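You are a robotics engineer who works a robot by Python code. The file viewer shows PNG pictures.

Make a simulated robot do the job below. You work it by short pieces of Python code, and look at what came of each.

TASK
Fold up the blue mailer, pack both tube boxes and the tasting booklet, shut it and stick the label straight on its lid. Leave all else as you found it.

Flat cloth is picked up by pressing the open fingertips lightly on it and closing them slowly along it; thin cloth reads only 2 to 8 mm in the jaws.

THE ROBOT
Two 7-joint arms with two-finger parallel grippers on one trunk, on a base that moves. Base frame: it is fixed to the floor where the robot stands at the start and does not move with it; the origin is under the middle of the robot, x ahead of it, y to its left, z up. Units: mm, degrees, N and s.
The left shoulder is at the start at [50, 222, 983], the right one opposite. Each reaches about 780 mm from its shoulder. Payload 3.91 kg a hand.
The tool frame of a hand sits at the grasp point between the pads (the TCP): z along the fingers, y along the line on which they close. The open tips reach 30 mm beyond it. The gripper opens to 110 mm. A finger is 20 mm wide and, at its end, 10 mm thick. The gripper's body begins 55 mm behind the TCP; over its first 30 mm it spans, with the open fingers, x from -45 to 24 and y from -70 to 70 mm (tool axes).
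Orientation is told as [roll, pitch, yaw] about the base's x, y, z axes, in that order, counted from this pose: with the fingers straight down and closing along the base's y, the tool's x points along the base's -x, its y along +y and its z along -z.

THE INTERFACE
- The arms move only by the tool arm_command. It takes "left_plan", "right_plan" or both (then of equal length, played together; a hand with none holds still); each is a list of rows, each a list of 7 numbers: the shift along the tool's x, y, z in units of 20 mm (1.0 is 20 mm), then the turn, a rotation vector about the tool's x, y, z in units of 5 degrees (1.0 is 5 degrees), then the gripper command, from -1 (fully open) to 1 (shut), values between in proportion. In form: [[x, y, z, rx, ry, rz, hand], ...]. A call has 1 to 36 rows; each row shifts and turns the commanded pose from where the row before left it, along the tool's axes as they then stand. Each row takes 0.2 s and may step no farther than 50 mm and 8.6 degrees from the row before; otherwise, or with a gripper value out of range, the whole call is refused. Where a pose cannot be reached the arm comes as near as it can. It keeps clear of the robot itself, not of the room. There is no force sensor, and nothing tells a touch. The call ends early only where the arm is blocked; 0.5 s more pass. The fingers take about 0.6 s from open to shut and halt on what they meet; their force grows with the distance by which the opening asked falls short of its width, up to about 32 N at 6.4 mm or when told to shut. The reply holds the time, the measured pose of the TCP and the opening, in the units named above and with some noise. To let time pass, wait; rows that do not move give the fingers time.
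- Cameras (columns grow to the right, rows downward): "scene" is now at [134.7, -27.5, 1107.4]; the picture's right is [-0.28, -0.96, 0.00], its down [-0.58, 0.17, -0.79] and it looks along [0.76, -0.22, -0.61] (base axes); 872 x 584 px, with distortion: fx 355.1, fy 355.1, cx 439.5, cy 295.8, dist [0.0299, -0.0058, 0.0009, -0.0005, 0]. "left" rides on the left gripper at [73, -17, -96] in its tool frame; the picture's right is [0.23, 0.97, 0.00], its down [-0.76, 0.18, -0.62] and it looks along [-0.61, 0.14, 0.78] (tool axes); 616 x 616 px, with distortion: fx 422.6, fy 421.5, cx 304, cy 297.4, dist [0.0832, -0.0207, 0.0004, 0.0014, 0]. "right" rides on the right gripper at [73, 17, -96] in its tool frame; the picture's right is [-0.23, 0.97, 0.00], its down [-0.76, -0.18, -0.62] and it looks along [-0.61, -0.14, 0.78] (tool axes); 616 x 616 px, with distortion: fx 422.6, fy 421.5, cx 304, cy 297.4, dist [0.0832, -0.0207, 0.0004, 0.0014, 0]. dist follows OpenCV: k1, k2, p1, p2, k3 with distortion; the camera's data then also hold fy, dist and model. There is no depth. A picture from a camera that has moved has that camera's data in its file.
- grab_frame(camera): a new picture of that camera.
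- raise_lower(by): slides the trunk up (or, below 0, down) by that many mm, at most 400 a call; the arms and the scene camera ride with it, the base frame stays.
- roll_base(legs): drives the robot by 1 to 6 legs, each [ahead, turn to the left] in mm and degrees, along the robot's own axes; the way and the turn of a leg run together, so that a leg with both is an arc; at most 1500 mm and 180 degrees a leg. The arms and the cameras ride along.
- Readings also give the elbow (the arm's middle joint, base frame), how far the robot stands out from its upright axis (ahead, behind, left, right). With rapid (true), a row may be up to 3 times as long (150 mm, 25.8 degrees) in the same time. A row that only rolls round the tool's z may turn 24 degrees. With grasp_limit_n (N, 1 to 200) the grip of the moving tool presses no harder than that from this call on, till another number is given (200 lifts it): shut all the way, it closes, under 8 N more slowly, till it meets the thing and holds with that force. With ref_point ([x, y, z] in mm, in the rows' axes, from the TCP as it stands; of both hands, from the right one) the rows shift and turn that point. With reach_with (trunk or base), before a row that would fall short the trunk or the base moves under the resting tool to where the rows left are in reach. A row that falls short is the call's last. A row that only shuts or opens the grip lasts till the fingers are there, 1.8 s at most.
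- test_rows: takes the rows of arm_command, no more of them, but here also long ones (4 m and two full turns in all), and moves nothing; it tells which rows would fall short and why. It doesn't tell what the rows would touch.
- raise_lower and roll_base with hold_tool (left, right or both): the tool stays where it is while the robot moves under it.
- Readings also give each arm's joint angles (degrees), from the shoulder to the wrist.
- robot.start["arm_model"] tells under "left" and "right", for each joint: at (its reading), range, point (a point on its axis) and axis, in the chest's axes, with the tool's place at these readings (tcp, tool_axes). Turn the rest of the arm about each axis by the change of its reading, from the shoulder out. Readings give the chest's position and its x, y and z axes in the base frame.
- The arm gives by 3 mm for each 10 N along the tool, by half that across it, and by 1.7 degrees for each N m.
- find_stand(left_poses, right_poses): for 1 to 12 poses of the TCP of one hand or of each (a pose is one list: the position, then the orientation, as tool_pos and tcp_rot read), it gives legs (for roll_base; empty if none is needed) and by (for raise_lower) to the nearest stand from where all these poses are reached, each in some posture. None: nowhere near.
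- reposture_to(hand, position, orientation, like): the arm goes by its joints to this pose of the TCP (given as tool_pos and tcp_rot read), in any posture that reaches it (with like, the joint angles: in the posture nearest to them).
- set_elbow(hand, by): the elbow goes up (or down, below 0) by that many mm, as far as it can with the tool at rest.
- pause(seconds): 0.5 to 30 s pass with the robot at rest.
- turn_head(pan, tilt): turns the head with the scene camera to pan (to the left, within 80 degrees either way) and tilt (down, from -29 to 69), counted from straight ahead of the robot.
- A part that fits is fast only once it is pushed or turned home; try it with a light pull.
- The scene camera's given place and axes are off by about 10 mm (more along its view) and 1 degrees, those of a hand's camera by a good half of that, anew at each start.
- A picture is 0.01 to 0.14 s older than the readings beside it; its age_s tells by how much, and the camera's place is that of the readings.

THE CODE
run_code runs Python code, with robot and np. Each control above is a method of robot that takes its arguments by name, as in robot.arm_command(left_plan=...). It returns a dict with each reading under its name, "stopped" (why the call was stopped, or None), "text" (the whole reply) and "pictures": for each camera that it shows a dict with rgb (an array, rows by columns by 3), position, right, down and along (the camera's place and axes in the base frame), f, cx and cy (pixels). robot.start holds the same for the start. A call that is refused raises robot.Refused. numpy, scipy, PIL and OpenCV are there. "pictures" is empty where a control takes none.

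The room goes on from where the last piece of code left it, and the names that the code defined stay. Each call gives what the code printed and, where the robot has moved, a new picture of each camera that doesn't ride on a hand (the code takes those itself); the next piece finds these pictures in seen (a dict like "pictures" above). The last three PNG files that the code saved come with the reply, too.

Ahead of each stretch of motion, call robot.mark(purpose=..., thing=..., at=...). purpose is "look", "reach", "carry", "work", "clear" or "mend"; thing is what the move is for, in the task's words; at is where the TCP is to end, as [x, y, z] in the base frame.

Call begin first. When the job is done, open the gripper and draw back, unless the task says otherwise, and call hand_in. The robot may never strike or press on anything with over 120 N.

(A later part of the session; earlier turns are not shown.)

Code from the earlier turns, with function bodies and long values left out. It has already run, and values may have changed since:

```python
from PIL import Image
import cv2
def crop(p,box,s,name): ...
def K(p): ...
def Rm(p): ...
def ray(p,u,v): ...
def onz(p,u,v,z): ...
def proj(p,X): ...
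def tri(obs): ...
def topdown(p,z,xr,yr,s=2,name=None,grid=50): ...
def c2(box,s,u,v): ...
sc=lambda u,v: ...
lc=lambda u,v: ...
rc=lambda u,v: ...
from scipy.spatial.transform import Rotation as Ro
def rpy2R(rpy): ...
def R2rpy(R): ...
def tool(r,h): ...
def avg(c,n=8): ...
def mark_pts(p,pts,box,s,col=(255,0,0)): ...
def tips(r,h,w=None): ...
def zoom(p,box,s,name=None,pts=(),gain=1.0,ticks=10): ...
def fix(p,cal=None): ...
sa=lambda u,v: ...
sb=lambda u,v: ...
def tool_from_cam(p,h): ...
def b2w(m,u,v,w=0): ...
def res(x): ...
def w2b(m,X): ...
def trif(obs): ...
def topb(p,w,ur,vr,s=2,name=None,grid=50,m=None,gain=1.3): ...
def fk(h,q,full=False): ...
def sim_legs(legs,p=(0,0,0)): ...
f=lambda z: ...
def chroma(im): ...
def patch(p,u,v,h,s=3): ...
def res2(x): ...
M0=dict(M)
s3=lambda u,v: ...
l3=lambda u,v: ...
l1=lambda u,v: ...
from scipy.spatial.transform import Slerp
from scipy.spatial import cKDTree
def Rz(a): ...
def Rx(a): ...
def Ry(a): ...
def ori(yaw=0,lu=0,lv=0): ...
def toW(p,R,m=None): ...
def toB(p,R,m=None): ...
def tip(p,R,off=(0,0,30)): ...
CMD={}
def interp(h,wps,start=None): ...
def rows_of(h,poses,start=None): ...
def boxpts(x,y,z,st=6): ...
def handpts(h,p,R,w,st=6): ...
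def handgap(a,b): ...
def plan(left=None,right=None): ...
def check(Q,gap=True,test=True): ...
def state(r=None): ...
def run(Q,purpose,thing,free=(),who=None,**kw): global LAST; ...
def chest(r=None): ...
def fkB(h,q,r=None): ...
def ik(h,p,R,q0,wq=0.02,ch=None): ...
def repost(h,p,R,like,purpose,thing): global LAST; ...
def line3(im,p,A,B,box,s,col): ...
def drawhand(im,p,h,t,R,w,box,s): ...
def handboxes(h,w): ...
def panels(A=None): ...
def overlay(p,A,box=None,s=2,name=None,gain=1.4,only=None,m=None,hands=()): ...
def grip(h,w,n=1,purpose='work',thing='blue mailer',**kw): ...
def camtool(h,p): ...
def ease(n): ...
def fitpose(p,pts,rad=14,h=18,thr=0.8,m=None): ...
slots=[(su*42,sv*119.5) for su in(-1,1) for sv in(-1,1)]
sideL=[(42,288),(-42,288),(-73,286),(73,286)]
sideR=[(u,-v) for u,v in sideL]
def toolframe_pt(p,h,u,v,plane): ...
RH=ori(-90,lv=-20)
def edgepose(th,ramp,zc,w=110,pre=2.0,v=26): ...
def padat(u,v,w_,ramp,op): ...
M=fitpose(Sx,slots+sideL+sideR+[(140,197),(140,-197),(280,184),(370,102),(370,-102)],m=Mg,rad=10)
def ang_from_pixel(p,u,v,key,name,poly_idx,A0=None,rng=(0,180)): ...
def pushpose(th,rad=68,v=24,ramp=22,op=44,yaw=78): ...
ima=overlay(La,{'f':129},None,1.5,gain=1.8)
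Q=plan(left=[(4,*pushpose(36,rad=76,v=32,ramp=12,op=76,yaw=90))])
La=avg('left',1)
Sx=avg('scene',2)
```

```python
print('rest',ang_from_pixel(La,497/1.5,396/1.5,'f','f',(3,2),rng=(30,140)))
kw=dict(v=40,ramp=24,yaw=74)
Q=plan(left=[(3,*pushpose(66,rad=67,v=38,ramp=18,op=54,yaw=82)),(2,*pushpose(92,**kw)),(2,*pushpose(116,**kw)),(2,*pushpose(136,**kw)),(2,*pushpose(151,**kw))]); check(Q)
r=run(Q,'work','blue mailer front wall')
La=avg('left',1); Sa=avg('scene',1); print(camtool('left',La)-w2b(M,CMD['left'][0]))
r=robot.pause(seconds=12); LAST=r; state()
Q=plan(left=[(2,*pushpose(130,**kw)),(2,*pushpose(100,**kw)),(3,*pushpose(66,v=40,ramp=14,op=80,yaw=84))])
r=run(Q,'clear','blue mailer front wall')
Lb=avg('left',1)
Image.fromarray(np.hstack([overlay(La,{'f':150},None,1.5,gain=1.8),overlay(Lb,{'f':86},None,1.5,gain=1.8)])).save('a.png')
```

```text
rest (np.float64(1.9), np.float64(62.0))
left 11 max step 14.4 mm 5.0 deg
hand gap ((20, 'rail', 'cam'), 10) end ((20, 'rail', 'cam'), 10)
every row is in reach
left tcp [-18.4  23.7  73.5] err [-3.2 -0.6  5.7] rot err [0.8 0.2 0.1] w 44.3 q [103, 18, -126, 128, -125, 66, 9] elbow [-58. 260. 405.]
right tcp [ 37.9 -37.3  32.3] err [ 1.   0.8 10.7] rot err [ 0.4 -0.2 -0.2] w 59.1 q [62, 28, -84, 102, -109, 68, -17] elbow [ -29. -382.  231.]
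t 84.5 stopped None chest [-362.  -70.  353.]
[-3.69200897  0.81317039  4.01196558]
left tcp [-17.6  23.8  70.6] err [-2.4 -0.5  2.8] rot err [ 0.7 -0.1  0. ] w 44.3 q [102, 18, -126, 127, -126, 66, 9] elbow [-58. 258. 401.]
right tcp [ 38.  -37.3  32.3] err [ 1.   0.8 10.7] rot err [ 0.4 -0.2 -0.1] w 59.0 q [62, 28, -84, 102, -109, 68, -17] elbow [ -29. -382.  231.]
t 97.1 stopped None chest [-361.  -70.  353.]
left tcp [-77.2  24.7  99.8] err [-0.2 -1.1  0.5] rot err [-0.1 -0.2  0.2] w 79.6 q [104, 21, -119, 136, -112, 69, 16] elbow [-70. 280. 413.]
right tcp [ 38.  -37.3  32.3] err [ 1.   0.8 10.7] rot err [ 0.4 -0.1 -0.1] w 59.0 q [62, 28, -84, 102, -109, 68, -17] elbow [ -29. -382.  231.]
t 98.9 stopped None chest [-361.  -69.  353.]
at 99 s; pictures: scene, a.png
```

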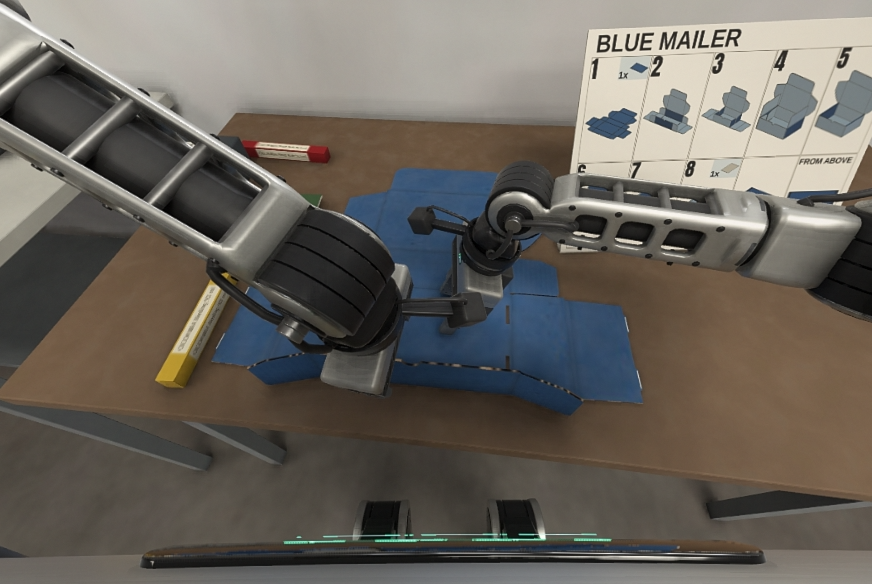

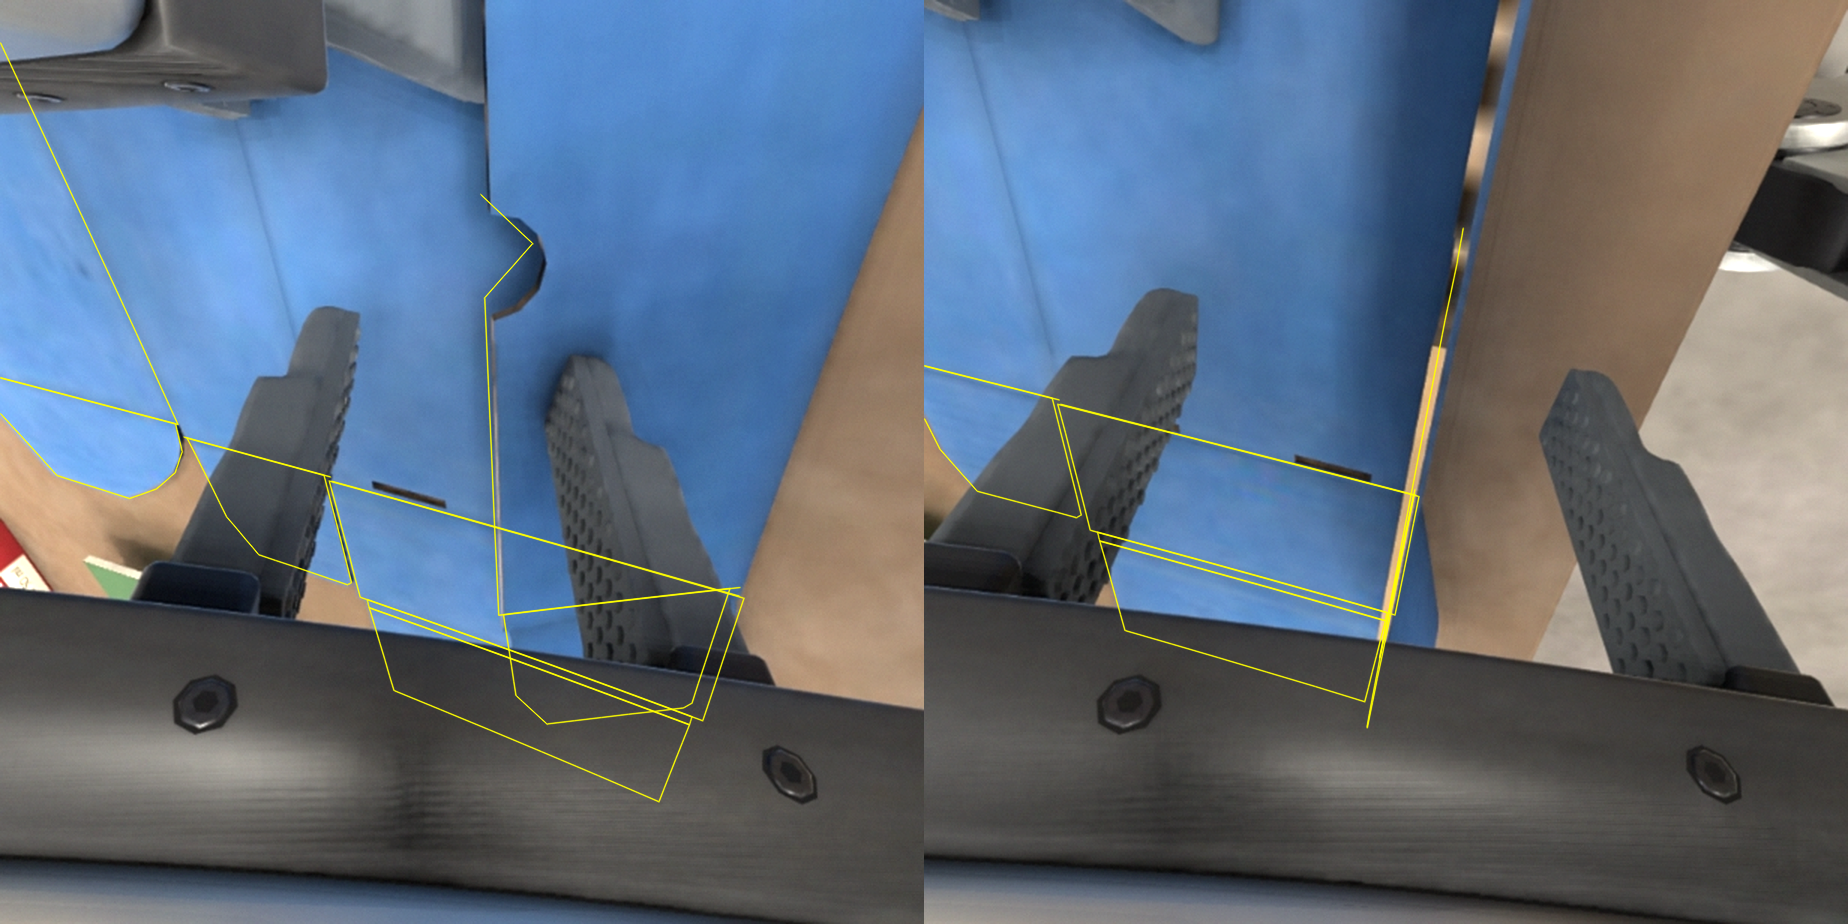

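```python
Sx=avg('scene',3)
print('rest',ang_from_pixel(Lb,(1432-924)/1.5,346/1.5,'f','f',(3,2),rng=(30,140)))
print('pushed',ang_from_pixel(La,494/1.5,319/1.5,'f','f',(3,2),rng=(100,170)))
a=overlay(Sa,{'f':147,'efL':0,'efR':0},(200,290,660,430),4,only=['f','base','sR','sL'])
b=overlay(Sx,{'f':87,'efL':-25,'efR':-25},(200,290,660,430),4,only=['f','efL','efR'])
Image.fromarray(np.vstack([a,b])).save('a.png')
```

```text
rest (np.float64(0.4), np.float64(87.0))
pushed (np.float64(0.7), np.float64(142.5))
at 99 s; pictures: a.png
```

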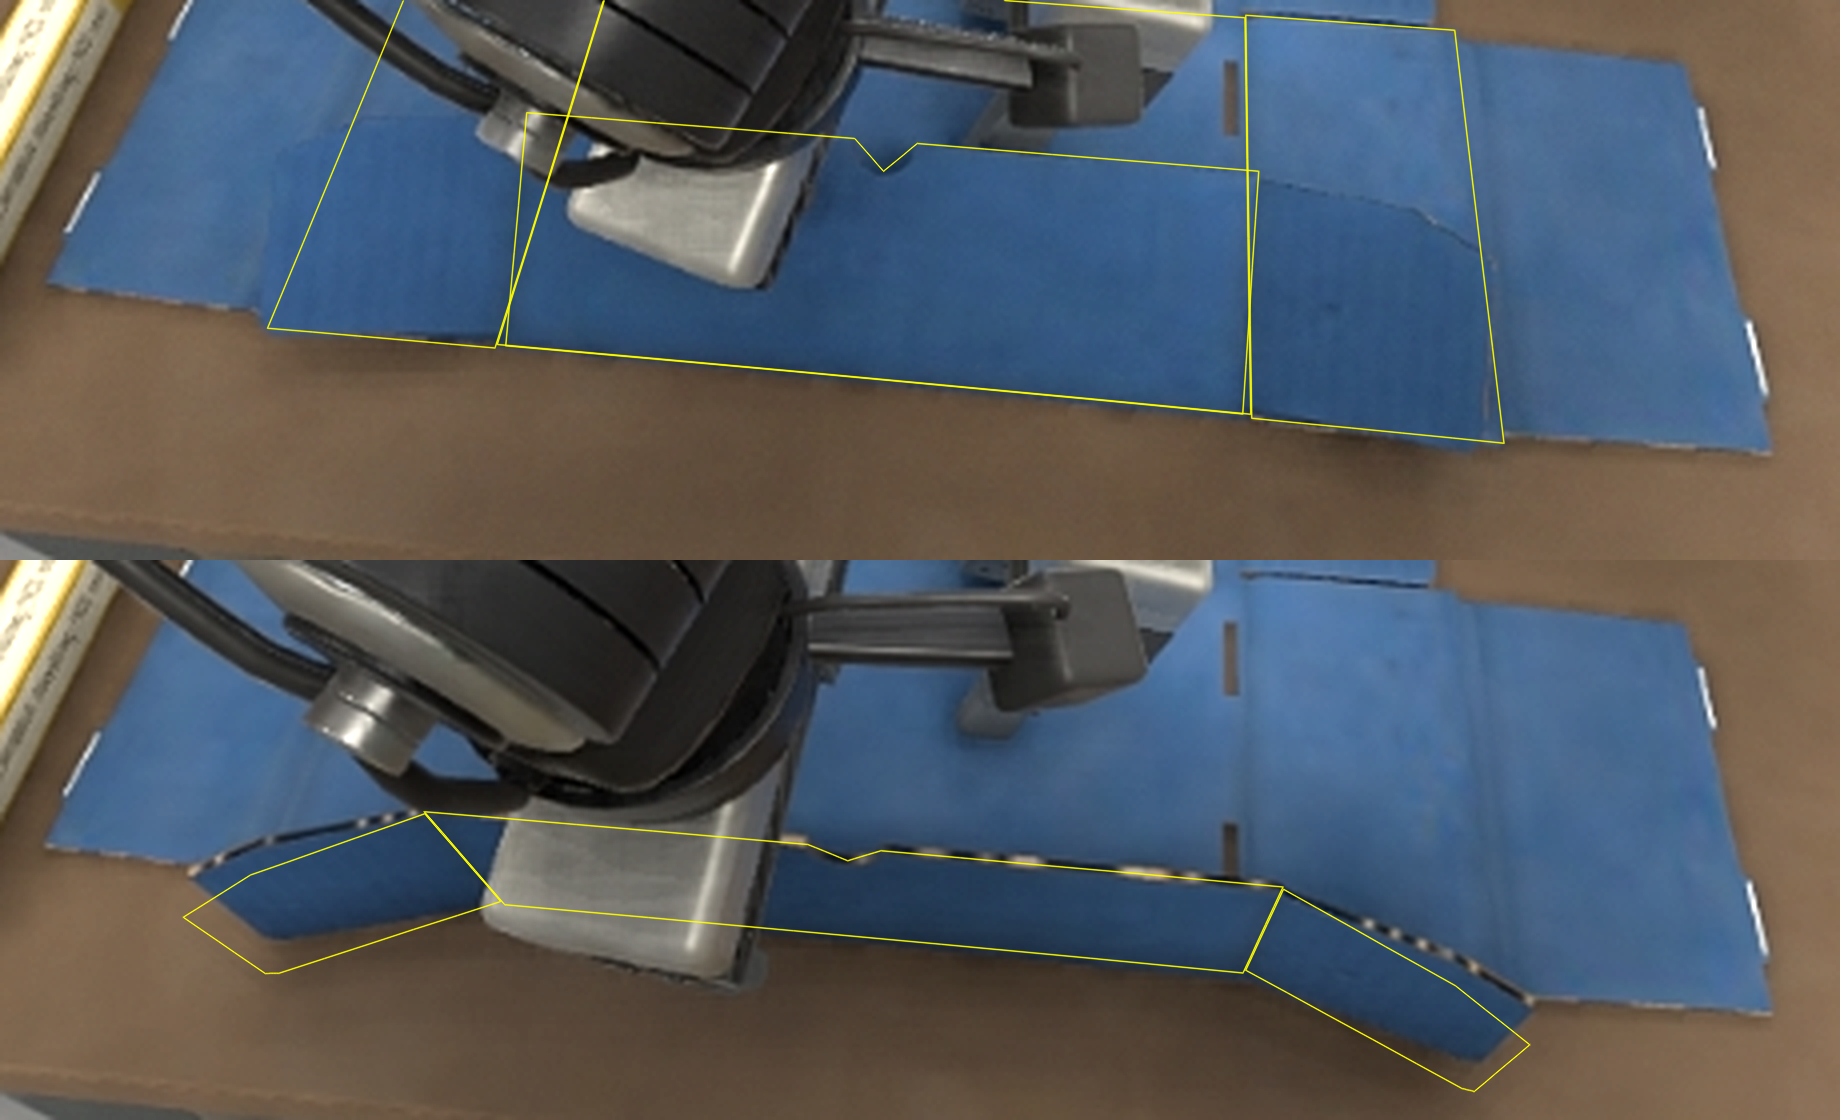

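```python
from matplotlib.path import Path as _P
```

```text
Traceback (most recent call last):
  File "code44", line 2, in <module>
    from matplotlib.path import Path as _P
ModuleNotFoundError: No module named 'matplotlib'
at 99 s; pictures: none, as the robot has not moved
```

```python
def polypts(P_,st=5):
    P_=np.array(P_,float); o=P_[0]; e1=P_[1]-o; e1/=np.linalg.norm(e1)
    nn=sum(np.cross(P_[i]-o,P_[i+1]-o) for i in range(1,len(P_)-1)); nn/=np.linalg.norm(nn); e2=np.cross(nn,e1)
    q=np.stack([(P_-o)@e1,(P_-o)@e2],1); lo=q.min(0); W=((q-lo)/st*8).round().astype(np.int32)
    m=np.zeros((W[:,1].max()//8+2,W[:,0].max()//8+2),np.uint8); cv2.fillPoly(m,[W],1,shift=3); m=cv2.erode(m,np.ones((3,3),np.uint8),borderValue=0)
    yy,xx=np.nonzero(m); pts=o+np.outer(xx*st+lo[0],e1)+np.outer(yy*st+lo[1],e2)
    E=[np.linspace(P_[i],P_[(i+1)%len(P_)],int(np.linalg.norm(P_[i]-P_[(i+1)%len(P_)])/3)+2) for i in range(len(P_))]
    return np.vstack([pts]+E)
def prism(top,h0):
    top=np.array(top,float); bot=top.copy(); bot[:,2]=h0
    return np.vstack([polypts(top,6)]+[polypts([top[i],top[(i+1)%4],bot[(i+1)%4],bot[i]],6) for i in range(4)])
OBS0={'card':np.vstack([polypts([(106.7,-219.5,0),(96,-644,0),(240,-637,263.5),(250.5,-213,263.5)],8),polypts([(106.7,-219.5,0),(96,-644,0),(285,-648,0),(295,-221,0)],10)]),
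 'book':prism([(149,208.5,20),(163.4,356.5,20),(267,346.4,20),(253,199,20)],0),
 'yellow':prism([(-102,353.4,21),(-104,329.9,21),(84,312.3,21),(86.9,335.9,21)],0),
 'red':prism([(386,213,22),(410,210,22),(437,398,22),(413,401,22)],0),
 'disp':prism([(264,372,71),(276,490,71),(376,480,71),(364,362,71)],0)}
OBSW={k:b2w(M0,*v.T).T for k,v in OBS0.items()}
def w2bN(X,m=None):
    m=m or M; return (np.array(X)-[m['x'],m['y'],m['z']])@Rz(m['yaw'])
def tiltT(beta=0,shift=(0,0,0)):
    X=np.eye(4); X[:3,:3]=Ry(-beta); pt=np.array([-78.7,0,-1.8]); X[:3,3]=pt-X[:3,:3]@pt+shift; return X
_panels=panels
def panels(A=None):
    Pn=_panels(A); X=(A or {}).get('T')
    return Pn if X is None else {k:v@X[:3,:3].T+X[:3,3] for k,v in Pn.items()}
def armpts(h,q):
    pts=fkB(h,q)[2]; el,wr=pts[3],pts[5]; sh=pts[1]
    return {'fore':(np.linspace(el,wr,16),40),'elbow':(el[None],55),'upper':(np.linspace(sh,el,10),50)}
def clearance(h,pose,A,q=None,skip=(),top=4,gone=()):
    p,R=toB(pose[0],pose[1]); H={k:(v,0) for k,v in handpts(h,p,R,pose[2],st=4).items()}
    wr=p-R@[0,0,190]; H['wrist']=(np.array([wr,p-R@[0,0,150]]),47)
    if q is not None: H.update(armpts(h,q))
    O={k:polypts(v) for k,v in panels(A).items()}; O.update({k:w2bN(v) for k,v in OBSW.items() if k not in gone})
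    out=[]; T={k:cKDTree(v) for k,v in O.items()}
    for kh,(pts,rad) in H.items():
        if (kh,'table') not in skip: out.append((round(pts[:,2].min()-rad+2),kh,'table'))
        for ko in O:
            if any(kh.startswith(a) and ko==b for a,b in skip): continue
            out.append((round(T[ko].query(pts)[0].min()-rad),kh,ko))
    out=[o for o in out if not any(o[1].startswith(a) and o[2]==b for a,b in skip)]
    return sorted(out)[:top]
def qtrack(h,poses,q0=None,elbow_w=None):
    q=np.array(LAST[h+'_joint angles'] if q0 is None else q0,float); out=[]
    for pw,Rw,w in poses:
        q,e=ik(h,*toB(pw,Rw),q); out.append((q.copy(),e))
    return out
print(w2bN(b2w(M0,np.array([106.7,96,250.5,-104,84,149,253]),np.array([-219.5,-644,-213,329.9,312.3,208.5,199]),np.array([0,0,263,0,0,0,0])).T).round(0))
def frame(zdir,xhint):
    z=np.array(zdir,float); z/=np.linalg.norm(z); x=np.array(xhint,float); x-=z*(x@z); x/=np.linalg.norm(x); return np.stack([x,np.cross(z,x),z],1)
def Wpose(beta,th,s,n,v=5,rad=67,op=60,gap=0,rel=None):
    "right hand behind the back wall; contact with the back of the finger nearest the sheet"
    b,t=np.radians([beta,th]); B=np.array([-78.7+157.4*np.cos(b),0,-0.9+157.4*np.sin(b)])
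    es=np.array([np.cos(t),0,np.sin(t)]); en=np.array([np.sin(t),0,-np.cos(t)])
    t2=np.radians(th if rel is None else rel); fs=np.array([np.cos(t2),0,np.sin(t2)]); fn=np.array([np.sin(t2),0,-np.cos(t2)])
    R=frame(-(s*fs+n*fn+np.sqrt(1-s*s-n*n)*np.array([0,-1,0])),fs)
    C=np.array([[x,-(op/2+y),z] for x in(-10,10) for y,z in((7,30),(9,29),(10,27),(0,30))])@R.T; c=C[np.argmin(C@en+1e-3*(C@es)**2*0)]
    cs=(R@[0,-(op/2+9),29])@es
    P_=B+rad*es+(0.9+gap)*en+[0,v,0]
    return P_-(c@en)*en-cs*es-[0,(R@[0,-(op/2+9),29])[1],0],R,op
AF={'f':87,'efL':-16,'efR':-16}
q=np.array(LAST['right_joint angles'])
for beta,th,s,n,rel in[(50,47,.3,.25,None),(25,72,.4,.25,None),(0,92,.5,.25,None),(0,105,.55,.25,100),(0,122,.55,.3,108),(0,141,.6,.35,115)]:
    p,R,op=Wpose(beta,th,s,n,rel=rel); q,e=ik('right',p,R,q)
    print(beta,th,p.round(0),'wrist',(p-R@[0,0,190]).round(0),q.round(0),round(e,1),fkB('right',q)[2][3].round(0),clearance('right',[*toW(p,R),op],dict(AF,b=th-beta,T=tiltT(beta)),q,skip=[('tip','b'),('tip','lid')],top=6))
```

```text
[[ 176. -209.   -1.]
 [ 225. -631.   -1.]
 [ 318. -182.  262.]
 [-109.  305.   -1.]
 [  79.  314.   -1.]
 [ 158.  221.   -1.]
 [ 263.  226.   -1.]]
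50 47 [109. -11. 143.] wrist [ 182. -186.  152.] [ 44.  16. -41.  63. -55.  80. -46.] 0.0 [ -68. -331.  156.] [(-1, 'fore', 'iR'), (4, 'fin-1', 'b'), (4, 'fin-1', 'lid'), (8, 'rail', 'lid'), (11, 'rail', 'b'), (12, 'body', 'lid')]
25 72 [133. -10. 126.] wrist [ 202. -177.  183.] [ 51.  16. -45.  60. -66.  81. -65.] 0.0 [ -46. -325.  181.] [(4, 'fin-1', 'b'), (4, 'fin-1', 'lid'), (8, 'fore', 'dR'), (8, 'rail', 'lid'), (12, 'body', 'lid'), (13, 'rail', 'b')]
0 92 [123.  -8.  82.] wrist [ 167. -165.  179.] [ 48.  19. -50.  71. -79.  71. -75.] 0.0 [ -59. -344.  170.] [(4, 'fin-1', 'lid'), (5, 'fin-1', 'b'), (6, 'fore', 'dR'), (7, 'rail', 'lid'), (11, 'body', 'lid'), (17, 'rail', 'b')]
0 105 [104.  -6.  88.] wrist [ 133. -158.  199.] [ 46.  23. -52.  83. -87.  66. -70.] 0.0 [ -66. -364.  169.] [(5, 'fin-1', 'b'), (5, 'fin-1', 'lid'), (12, 'rail', 'lid'), (17, 'body', 'lid'), (17, 'fore', 'dR'), (21, 'rail', 'b')]
0 122 [82. -4. 86.] wrist [ 104. -152.  203.] [ 44.  26. -54.  91. -93.  63. -71.] 0.0 [ -74. -376.  165.] [(8, 'fin-1', 'b'), (8, 'fin-1', 'lid'), (24, 'rail', 'lid'), (26, 'rail', 'b'), (31, 'body', 'lid'), (35, 'body', 'b')]
0 141 [62.  1. 78.] wrist [  74. -135.  209.] [  45.   27.  -58.   98. -102.   63.  -69.] 0.0 [ -74. -380.  166.] [(12, 'fin-1', 'b'), (13, 'fin-1', 'lid'), (36, 'tip-1', 'base'), (37, 'rail', 'b'), (37, 'rail', 'lid'), (38, 'tip-1', 'table')]
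at 99 s; pictures: none, as the robot has not moved
```

```python
def pinchF(al,rad=86,v=-35,ramp=None,op=0):
    ramp=90-al if ramp is None else ramp; a=np.radians(al)
    return np.array([-78.7-rad*np.cos(a),v,-0.9+rad*np.sin(a)]),ori(90,lu=-ramp),op
pW,RW,_=Wpose(50,47,.3,.25,v=-12,gap=14); pS=pW+[-8,-215,10]
pH1=w2b(M,CMD['right'][0])
Rmid=Slerp([0,1],Ro.from_matrix([RH,RW]))(0.35).as_matrix()
Q=plan(right=[(2,pH1+[2,-10,32],RH,60),(4,[62,-130,105],Rmid,60),(7,pS,RW,60)],
       left=[(4,w2b(M,CMD['left'][0])+[0,-4,0],ori(87,lu=-10),70),(9,*pinchF(87,op=22))])
check(Q)
def sweep(Q,A,step=2,skip=(),gone=(),arm=True,top=2):
    for h,poses in Q.items():
        qs=qtrack(h,poses) if arm else None; worst=[]
        for i in list(range(0,len(poses),step))+[len(poses)-1]:
            Ai=A(i) if callable(A) else A
            worst+=[(*c,i) for c in clearance(h,poses[i],Ai,qs[i][0] if arm else None,skip=skip,gone=gone,top=4)]
        seen_=set(); o=[]
        for w in sorted(worst):
            if w[1:3] not in seen_: seen_.add(w[1:3]); o.append(w)
        print(h,o[:8],'q_end',qs[-1][0].round(0) if arm else '')
sweep(Q,AF,skip=[('tip','table'),('tip','base')])
```

```text
left 13 max step 9.4 mm 1.2 deg
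right 13 max step 28.6 mm 6.7 deg
hand gap ((52, 'tip-1', 'rail'), 0) end ((152, 'cam', 'tip-1'), 12)
every row is in reach
left [(10, 'tip-1', 'f', 12), (11, 'fin-1', 'f', 12), (12, 'tip+1', 'f', 12), (13, 'fin+1', 'f', 12)] q_end [  98.   11. -114.  122.  -98.   68.   15.]
right [(3, 'tip+1', 'b', 0), (28, 'fin+1', 'b', 0), (28, 'fin+1', 'base', 0), (28, 'fin-1', 'base', 0), (41, 'wrist', 'card', 12), (48, 'fore', 'card', 12), (49, 'cam', 'card', 12), (50, 'body', 'card', 12)] q_end [ 48.  45. -52.  59. -32.  99. -60.]
at 99 s; pictures: scene
```

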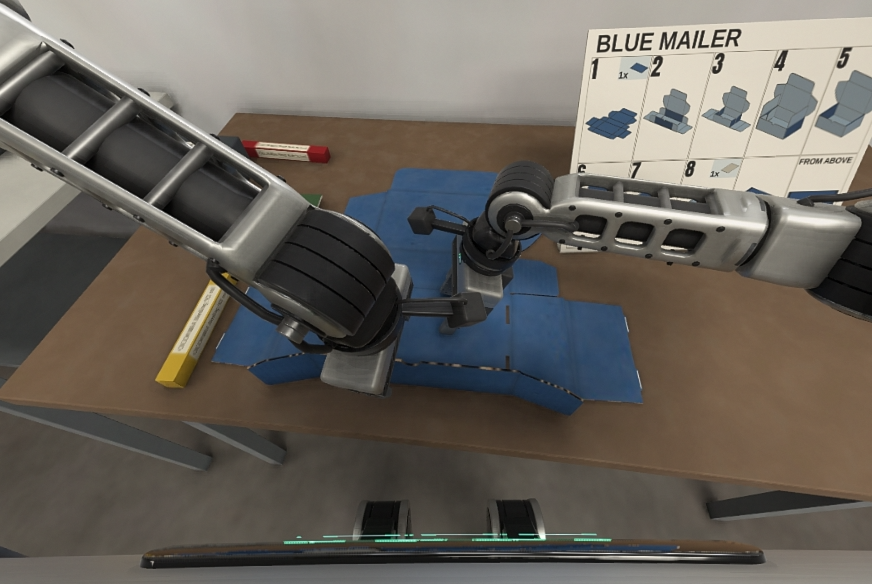

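```python
r=run(Q,'reach','blue mailer front wall (to tip the blank up)',free=['left','right'])
r=grip('left',0,1,'reach','blue mailer front wall',grasp_limit_n=20)
Sx=avg('scene',3); Mn=fitpose(Sx,slots+sideL+sideR+[(140,197),(140,-197),(280,184),(370,102),(370,-102)],rad=8)
im=overlay(Sx,AF,None,2,m=Mn); q=fix(Sx)
C=[b2w(M0,*p) for p in[(106.7,-219.5,0),(96,-644,0),(240,-637,263.5),(250.5,-213,263.5)]]
for i in range(4): line3(im,q,C[i],C[(i+1)%4],(0,0),2,(255,0,0))
Image.fromarray(im).save('a.png')
```

```text
left tcp [-82.2 -35.8  85.5] err [ 1.  -0.8  0.5] rot err [ 0.   0.2 -0.1] w 21.6 q [99, 11, -114, 122, -97, 68, 15] elbow [-47. 225. 392.]
right tcp [ 112.2 -242.7  145.1] err [1.4 0.8 1.7] rot err [-0.1  0.1  0.2] w 59.9 q [48, 46, -53, 61, -30, 98, -59] elbow [ -95. -468.  213.]
t 102.1 stopped None chest [-358.  -70.  350.]
left tcp [-81.9 -34.8  86. ] err [1.  0.5 0.9] rot err [ 0.   0.2 -0.2] w 2.5 q [99, 11, -113, 122, -97, 68, 15] elbow [-48. 225. 391.]
right tcp [ 112.3 -242.8  145.1] err [1.  0.4 1.1] rot err [-0.1 -0.   0. ] w 59.9 q [48, 46, -53, 61, -31, 98, -59] elbow [ -94. -470.  209.]
t 103.8 stopped None chest [-358.  -70.  350.]
shift [ 1.39 -0.63  0.07] n 13 [((42.0, -119.5), (-4.6, 0.2)), ((42.0, 119.5), (0.4, -0.3)), ((42.0, 288.0), (0.2, -0.7)), ((-42.0, 288.0), (0.4, -0.3)), ((-73.0, 286.0), (0.7, -0.4)), ((73.0, 286.0), (0.2, -0.8)), ((42.0, -288.0), (0.1, 0.4)), ((-42.0, -288.0), (0.5, 0.2)), ((-73.0, -286.0), (0.4, 0.2)), ((73.0, -286.0), (0.2, 0.4)), ((140.0, 197.0), (-5.4, 0.0)), ((140.0, -197.0), (-0.2, 0.5)), ((370.0, -102.0), (-0.7, 0.2))]
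at 104 s; pictures: scene, a.png
```

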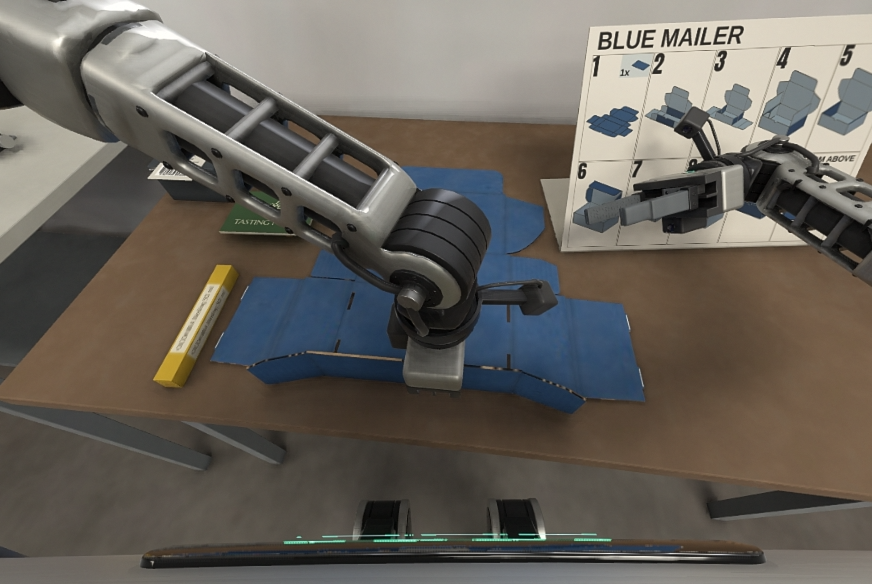

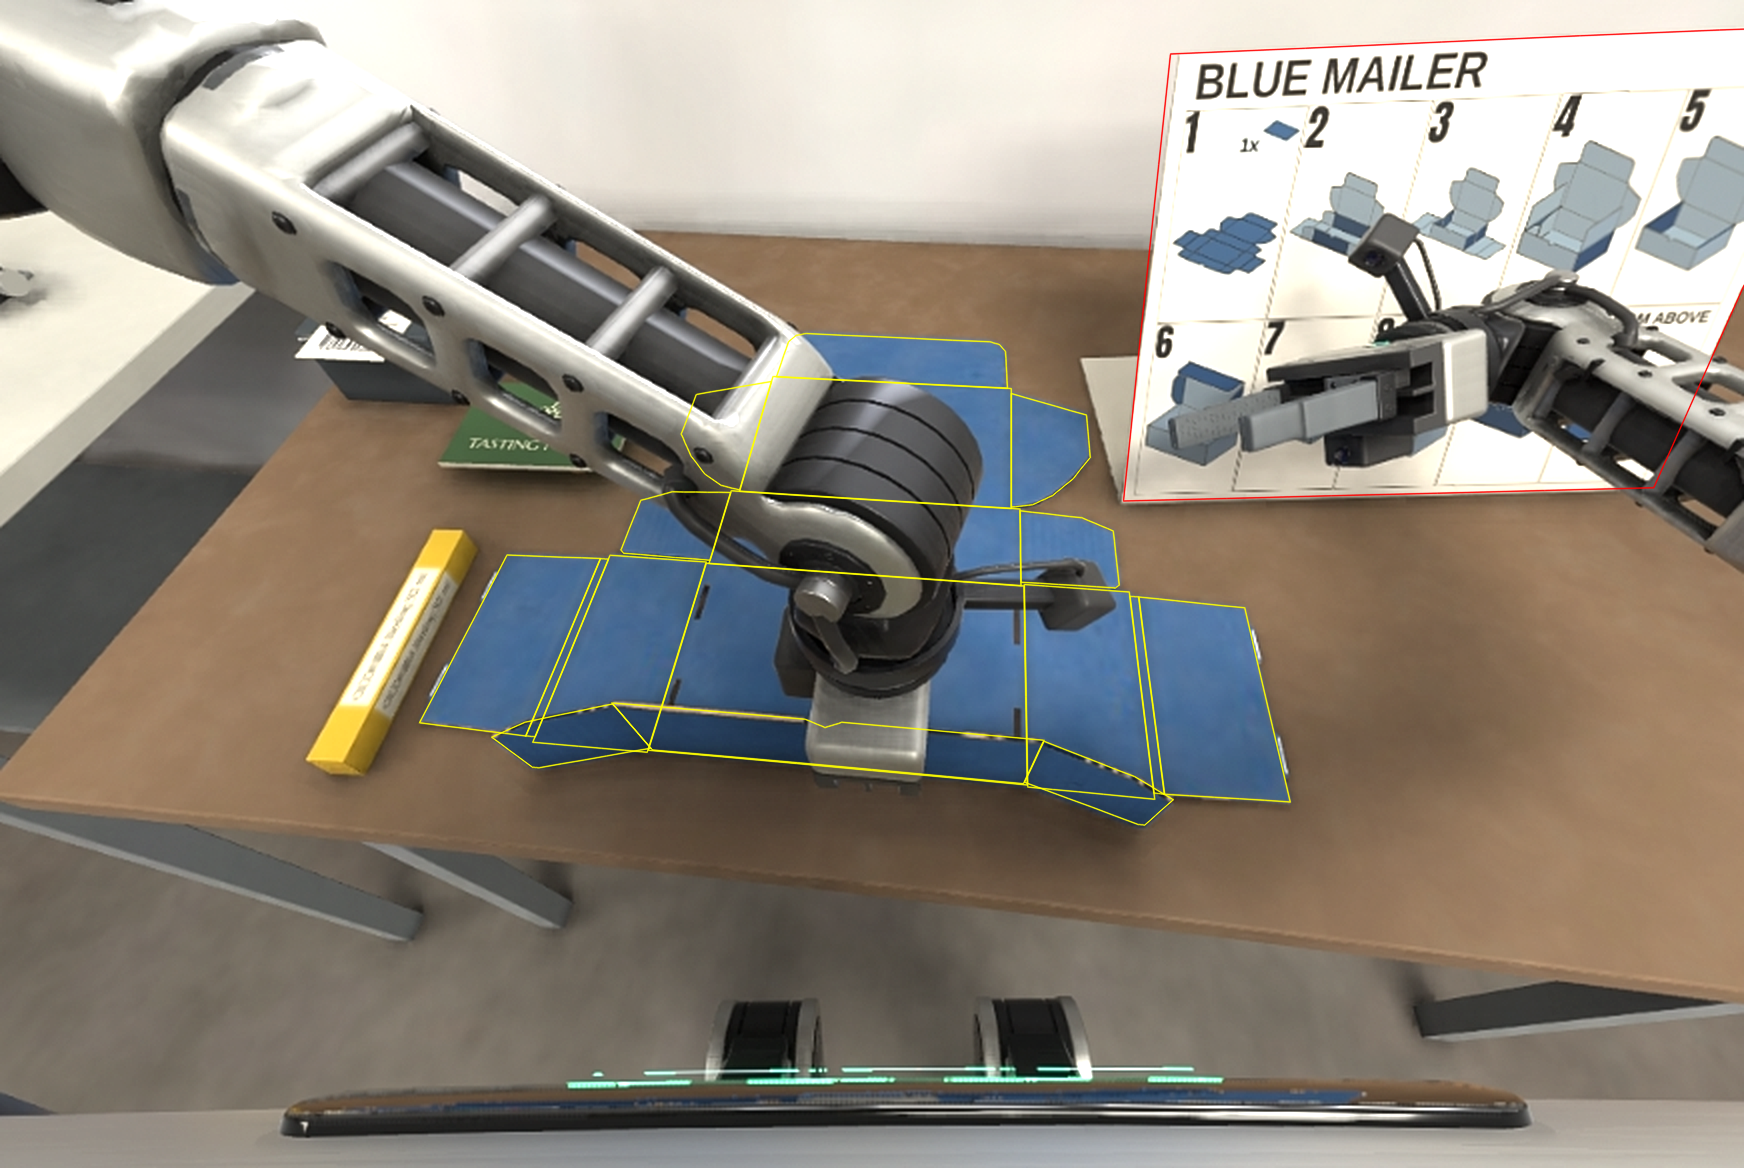

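```python
M=Mn
def rot_about(m,u,v,a,du=0,dv=0):
    c=b2w(m,u+du,v+dv); n=dict(m); n['yaw']=m['yaw']+a; d=Rz(n['yaw'])@[u,v,0]; n['x'],n['y']=c[0]-d[0],c[1]-d[1]; return n
Mold=dict(M); M=rot_about(M,-83,-35,3)
def innerF(al,rad,ramp,op,v=-35):
    a=np.radians(al); R=ori(90,lu=-ramp); e=np.array([-78.7-rad*np.cos(a)+0.9*np.sin(a),v,-0.9+rad*np.sin(a)+0.9*np.cos(a)])
    return tip(e,R,(0,-op/2,30)),R,op
Q=plan(left=[(3,*pinchF(80,85)),(3,*pinchF(66,84.5)),(2,*pinchF(60,84.5)),(2,*innerF(55,55,28,22)),(3,*innerF(40,54,20,30)),(3,*innerF(27,53,12,34))])
check(Q); print([round(x[2]) for x in Q['left']])
sweep(Q,lambda i:dict(AF,T=tiltT(np.interp(i,[0,4,9,15],[0,0,22,50]))),skip=[('tip','f'),('fin','f'),('tip','table')])
print(clearance('right',CMD['right'],dict(AF,T=tiltT(30))),clearance('right',CMD['right'],dict(AF,T=tiltT(55))))
T_=cKDTree(w2bN(OBSW['card'])); print([round(T_.query(polypts(panels(dict(AF,T=tiltT(b)))['dR']))[0].min()) for b in(0,10,20,30,40)], round(cKDTree(w2bN(OBSW['yellow'])).query(polypts(panels(AF)['iL']))[0].min()))
```

```text
left 16 max step 7.8 mm 4.7 deg
hand gap ((155, 'cam', 'tip-1'), 0) end ((212, 'cam', 'tip-1'), 15)
every row is in reach
[0, 0, 0, 0, 0, 0, 0, 0, 11, 22, 25, 27, 30, 31, 33, 34]
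left [(42, 'fin+1', 'table', 14), (45, 'tip-1', 'base', 14), (52, 'fin-1', 'table', 15), (54, 'tip+1', 'base', 2), (57, 'rail', 'f', 14), (61, 'bump', 'f', 12)] q_end [  93.    0. -120.  133. -118.   75.   45.]
[(20, 'tip+1', 'ebR'), (41, 'wrist', 'card'), (47, 'fin+1', 'ebR'), (49, 'cam', 'card')] [(39, 'tip-1', 'ebR'), (41, 'wrist', 'card'), (49, 'cam', 'card'), (50, 'body', 'card')]
[29, 39, 30, 39, 88] 20
at 104 s; pictures: scene
```

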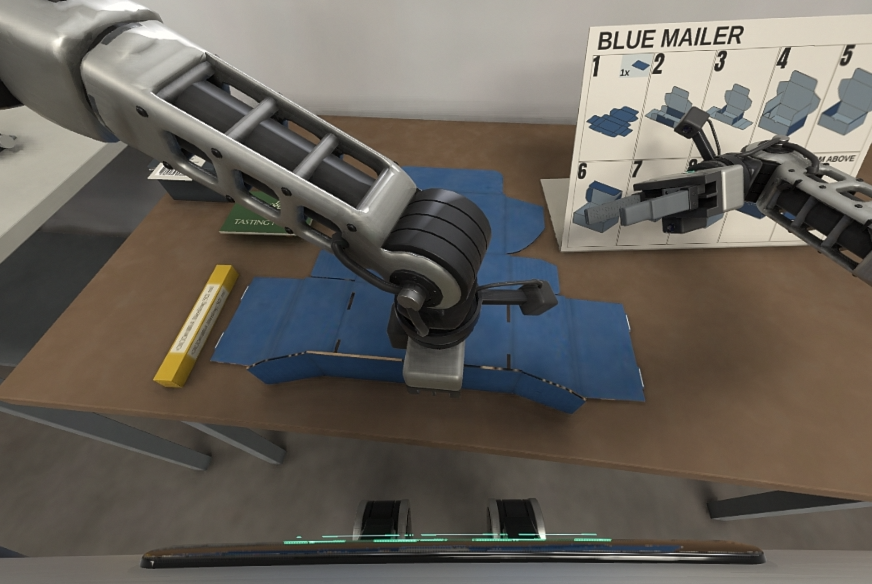

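```python
Qall=Q
r=run({'left':Qall['left'][:8]},'work','blue mailer (tip it up by the front wall)')
Sx=avg('scene',2); R4=avg('right',1)
overlay(Sx,dict(f=72,efL=0,efR=0,T=tiltT(12)),(170,80,690,460),3,'a.png');
```

```text
left tcp [-122.5  -36.6   73.5] err [-1.6 -1.6  1.2] rot err [-0.2 -0.3  0.1] w 2.6 q [98, -8, -122, 136, -127, 86, 58] elbow [-31. 128. 382.]
right tcp [  99.2 -251.9  145.4] err [0.8 0.6 1.4] rot err [-0.1 -0.2 -0.1] w 59.9 q [49, 46, -55, 61, -30, 98, -60] elbow [-118. -468.  215.]
t 105.9 stopped None chest [-362.  -53.  350.]
at 106 s; pictures: scene, a.png
```

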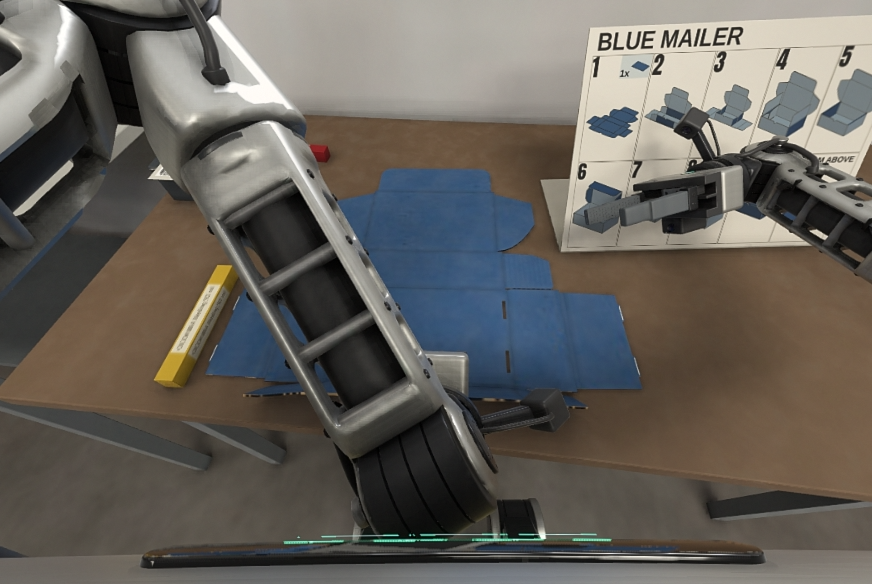

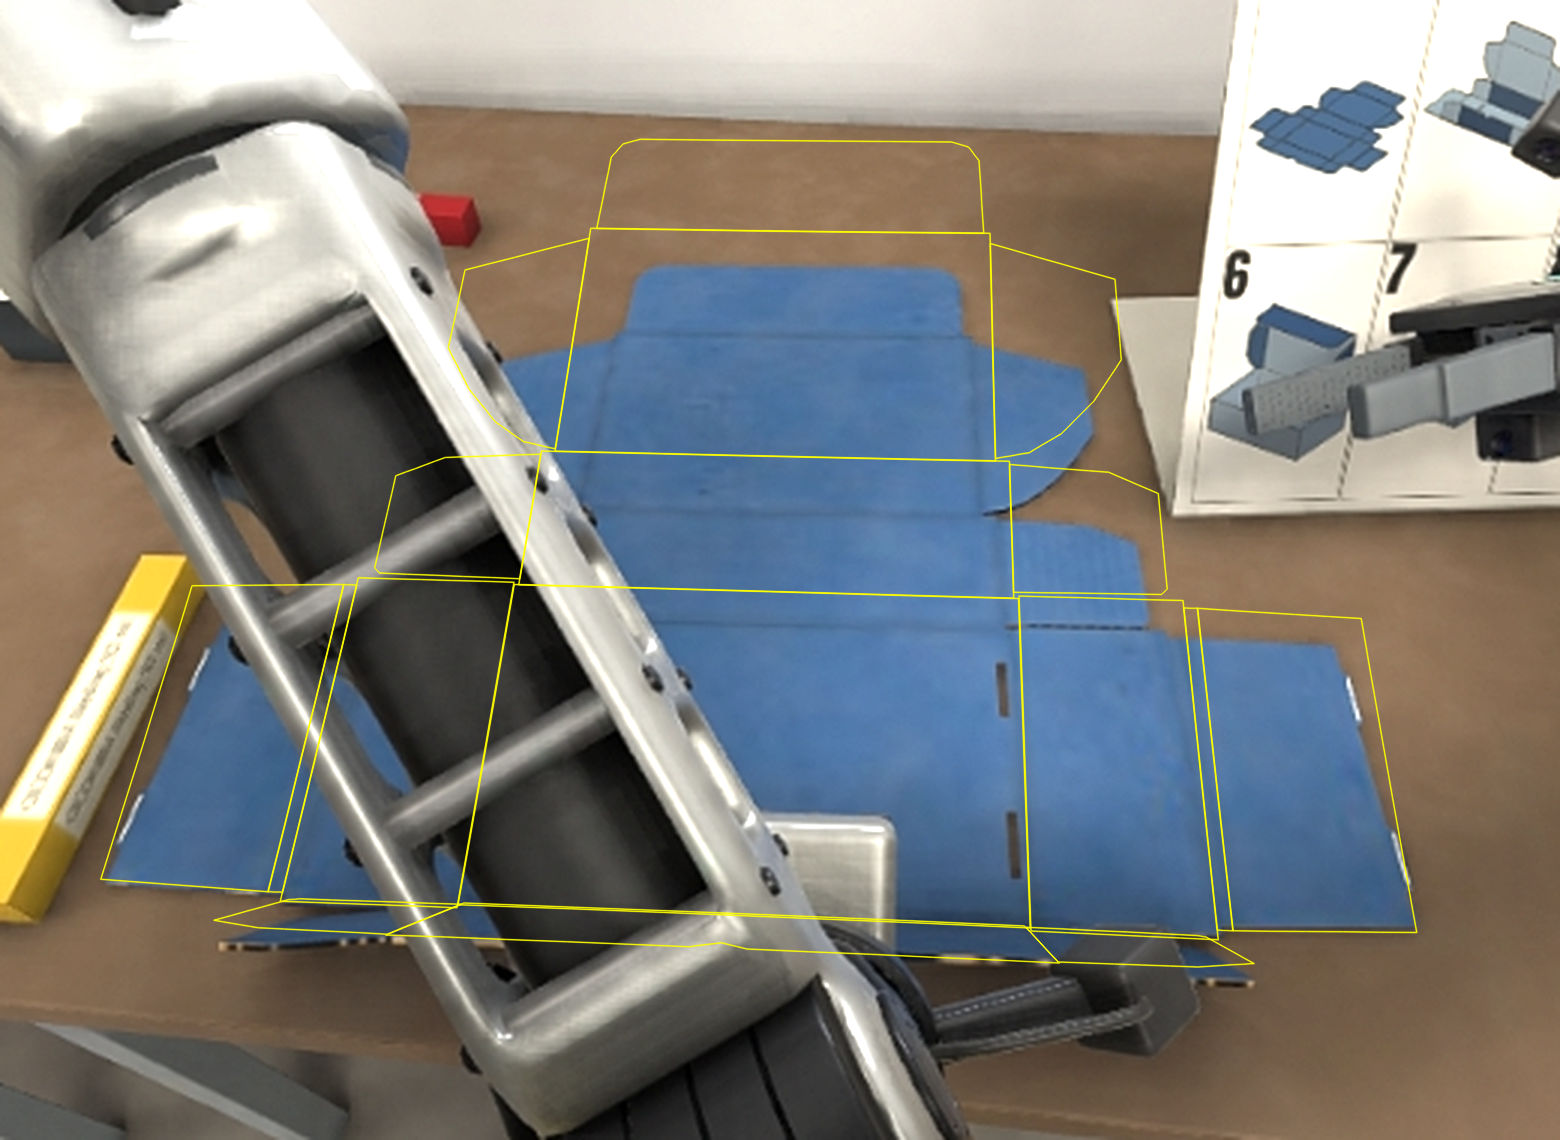

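```python
Mt=fitpose(Sx,slots+sideL+sideR+[(140,-197),(280,-184),(370,102),(370,-102)],rad=8)
r=run({'left':Qall['left'][8:]},'work','blue mailer (tip it up by the front wall)')
Sx=avg('scene',2); R4=avg('right',1); L4=avg('left',1)
overlay(Sx,dict(f=57,efL=0,efR=0,T=tiltT(30)),(170,20,690,460),3,'a.png')
Image.fromarray(np.hstack([zoom(L4,(0,0,616,616),1.4,gain=1.6),zoom(R4,(0,0,616,616),1.4,gain=1.6)])).save('b.png')
```

```text
shift [ 0.1  -0.67  0.47] n 12 [((-42.0, -119.5), (0.3, 0.0)), ((42.0, -119.5), (-0.4, 0.1)), ((-42.0, 288.0), (0.3, -0.9)), ((-73.0, 286.0), (0.4, -0.8)), ((42.0, -288.0), (-0.3, 0.3)), ((-42.0, -288.0), (0.5, 0.4)), ((-73.0, -286.0), (0.5, 0.5)), ((73.0, -286.0), (0.5, 0.2)), ((140.0, -197.0), (-0.1, 0.1)), ((280.0, -184.0), (-0.3, 0.2)), ((370.0, 102.0), (-0.7, -0.6)), ((370.0, -102.0), (-0.8, 0.1))]
left tcp [-149.1  -34.3   52.5] err [-0.7  0.7  2.8] rot err [-0.2  0.1  0.2] w 34.5 q [94, 0, -120, 133, -117, 74, 46] elbow [-25. 169. 363.]
right tcp [  99.4 -252.1  145.1] err [1.  0.4 1.1] rot err [-0.1 -0.   0. ] w 59.9 q [49, 46, -55, 61, -30, 98, -60] elbow [-118. -468.  215.]
t 108.0 stopped None chest [-362.  -54.  350.]
at 108 s; pictures: scene, a.png, b.png
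```

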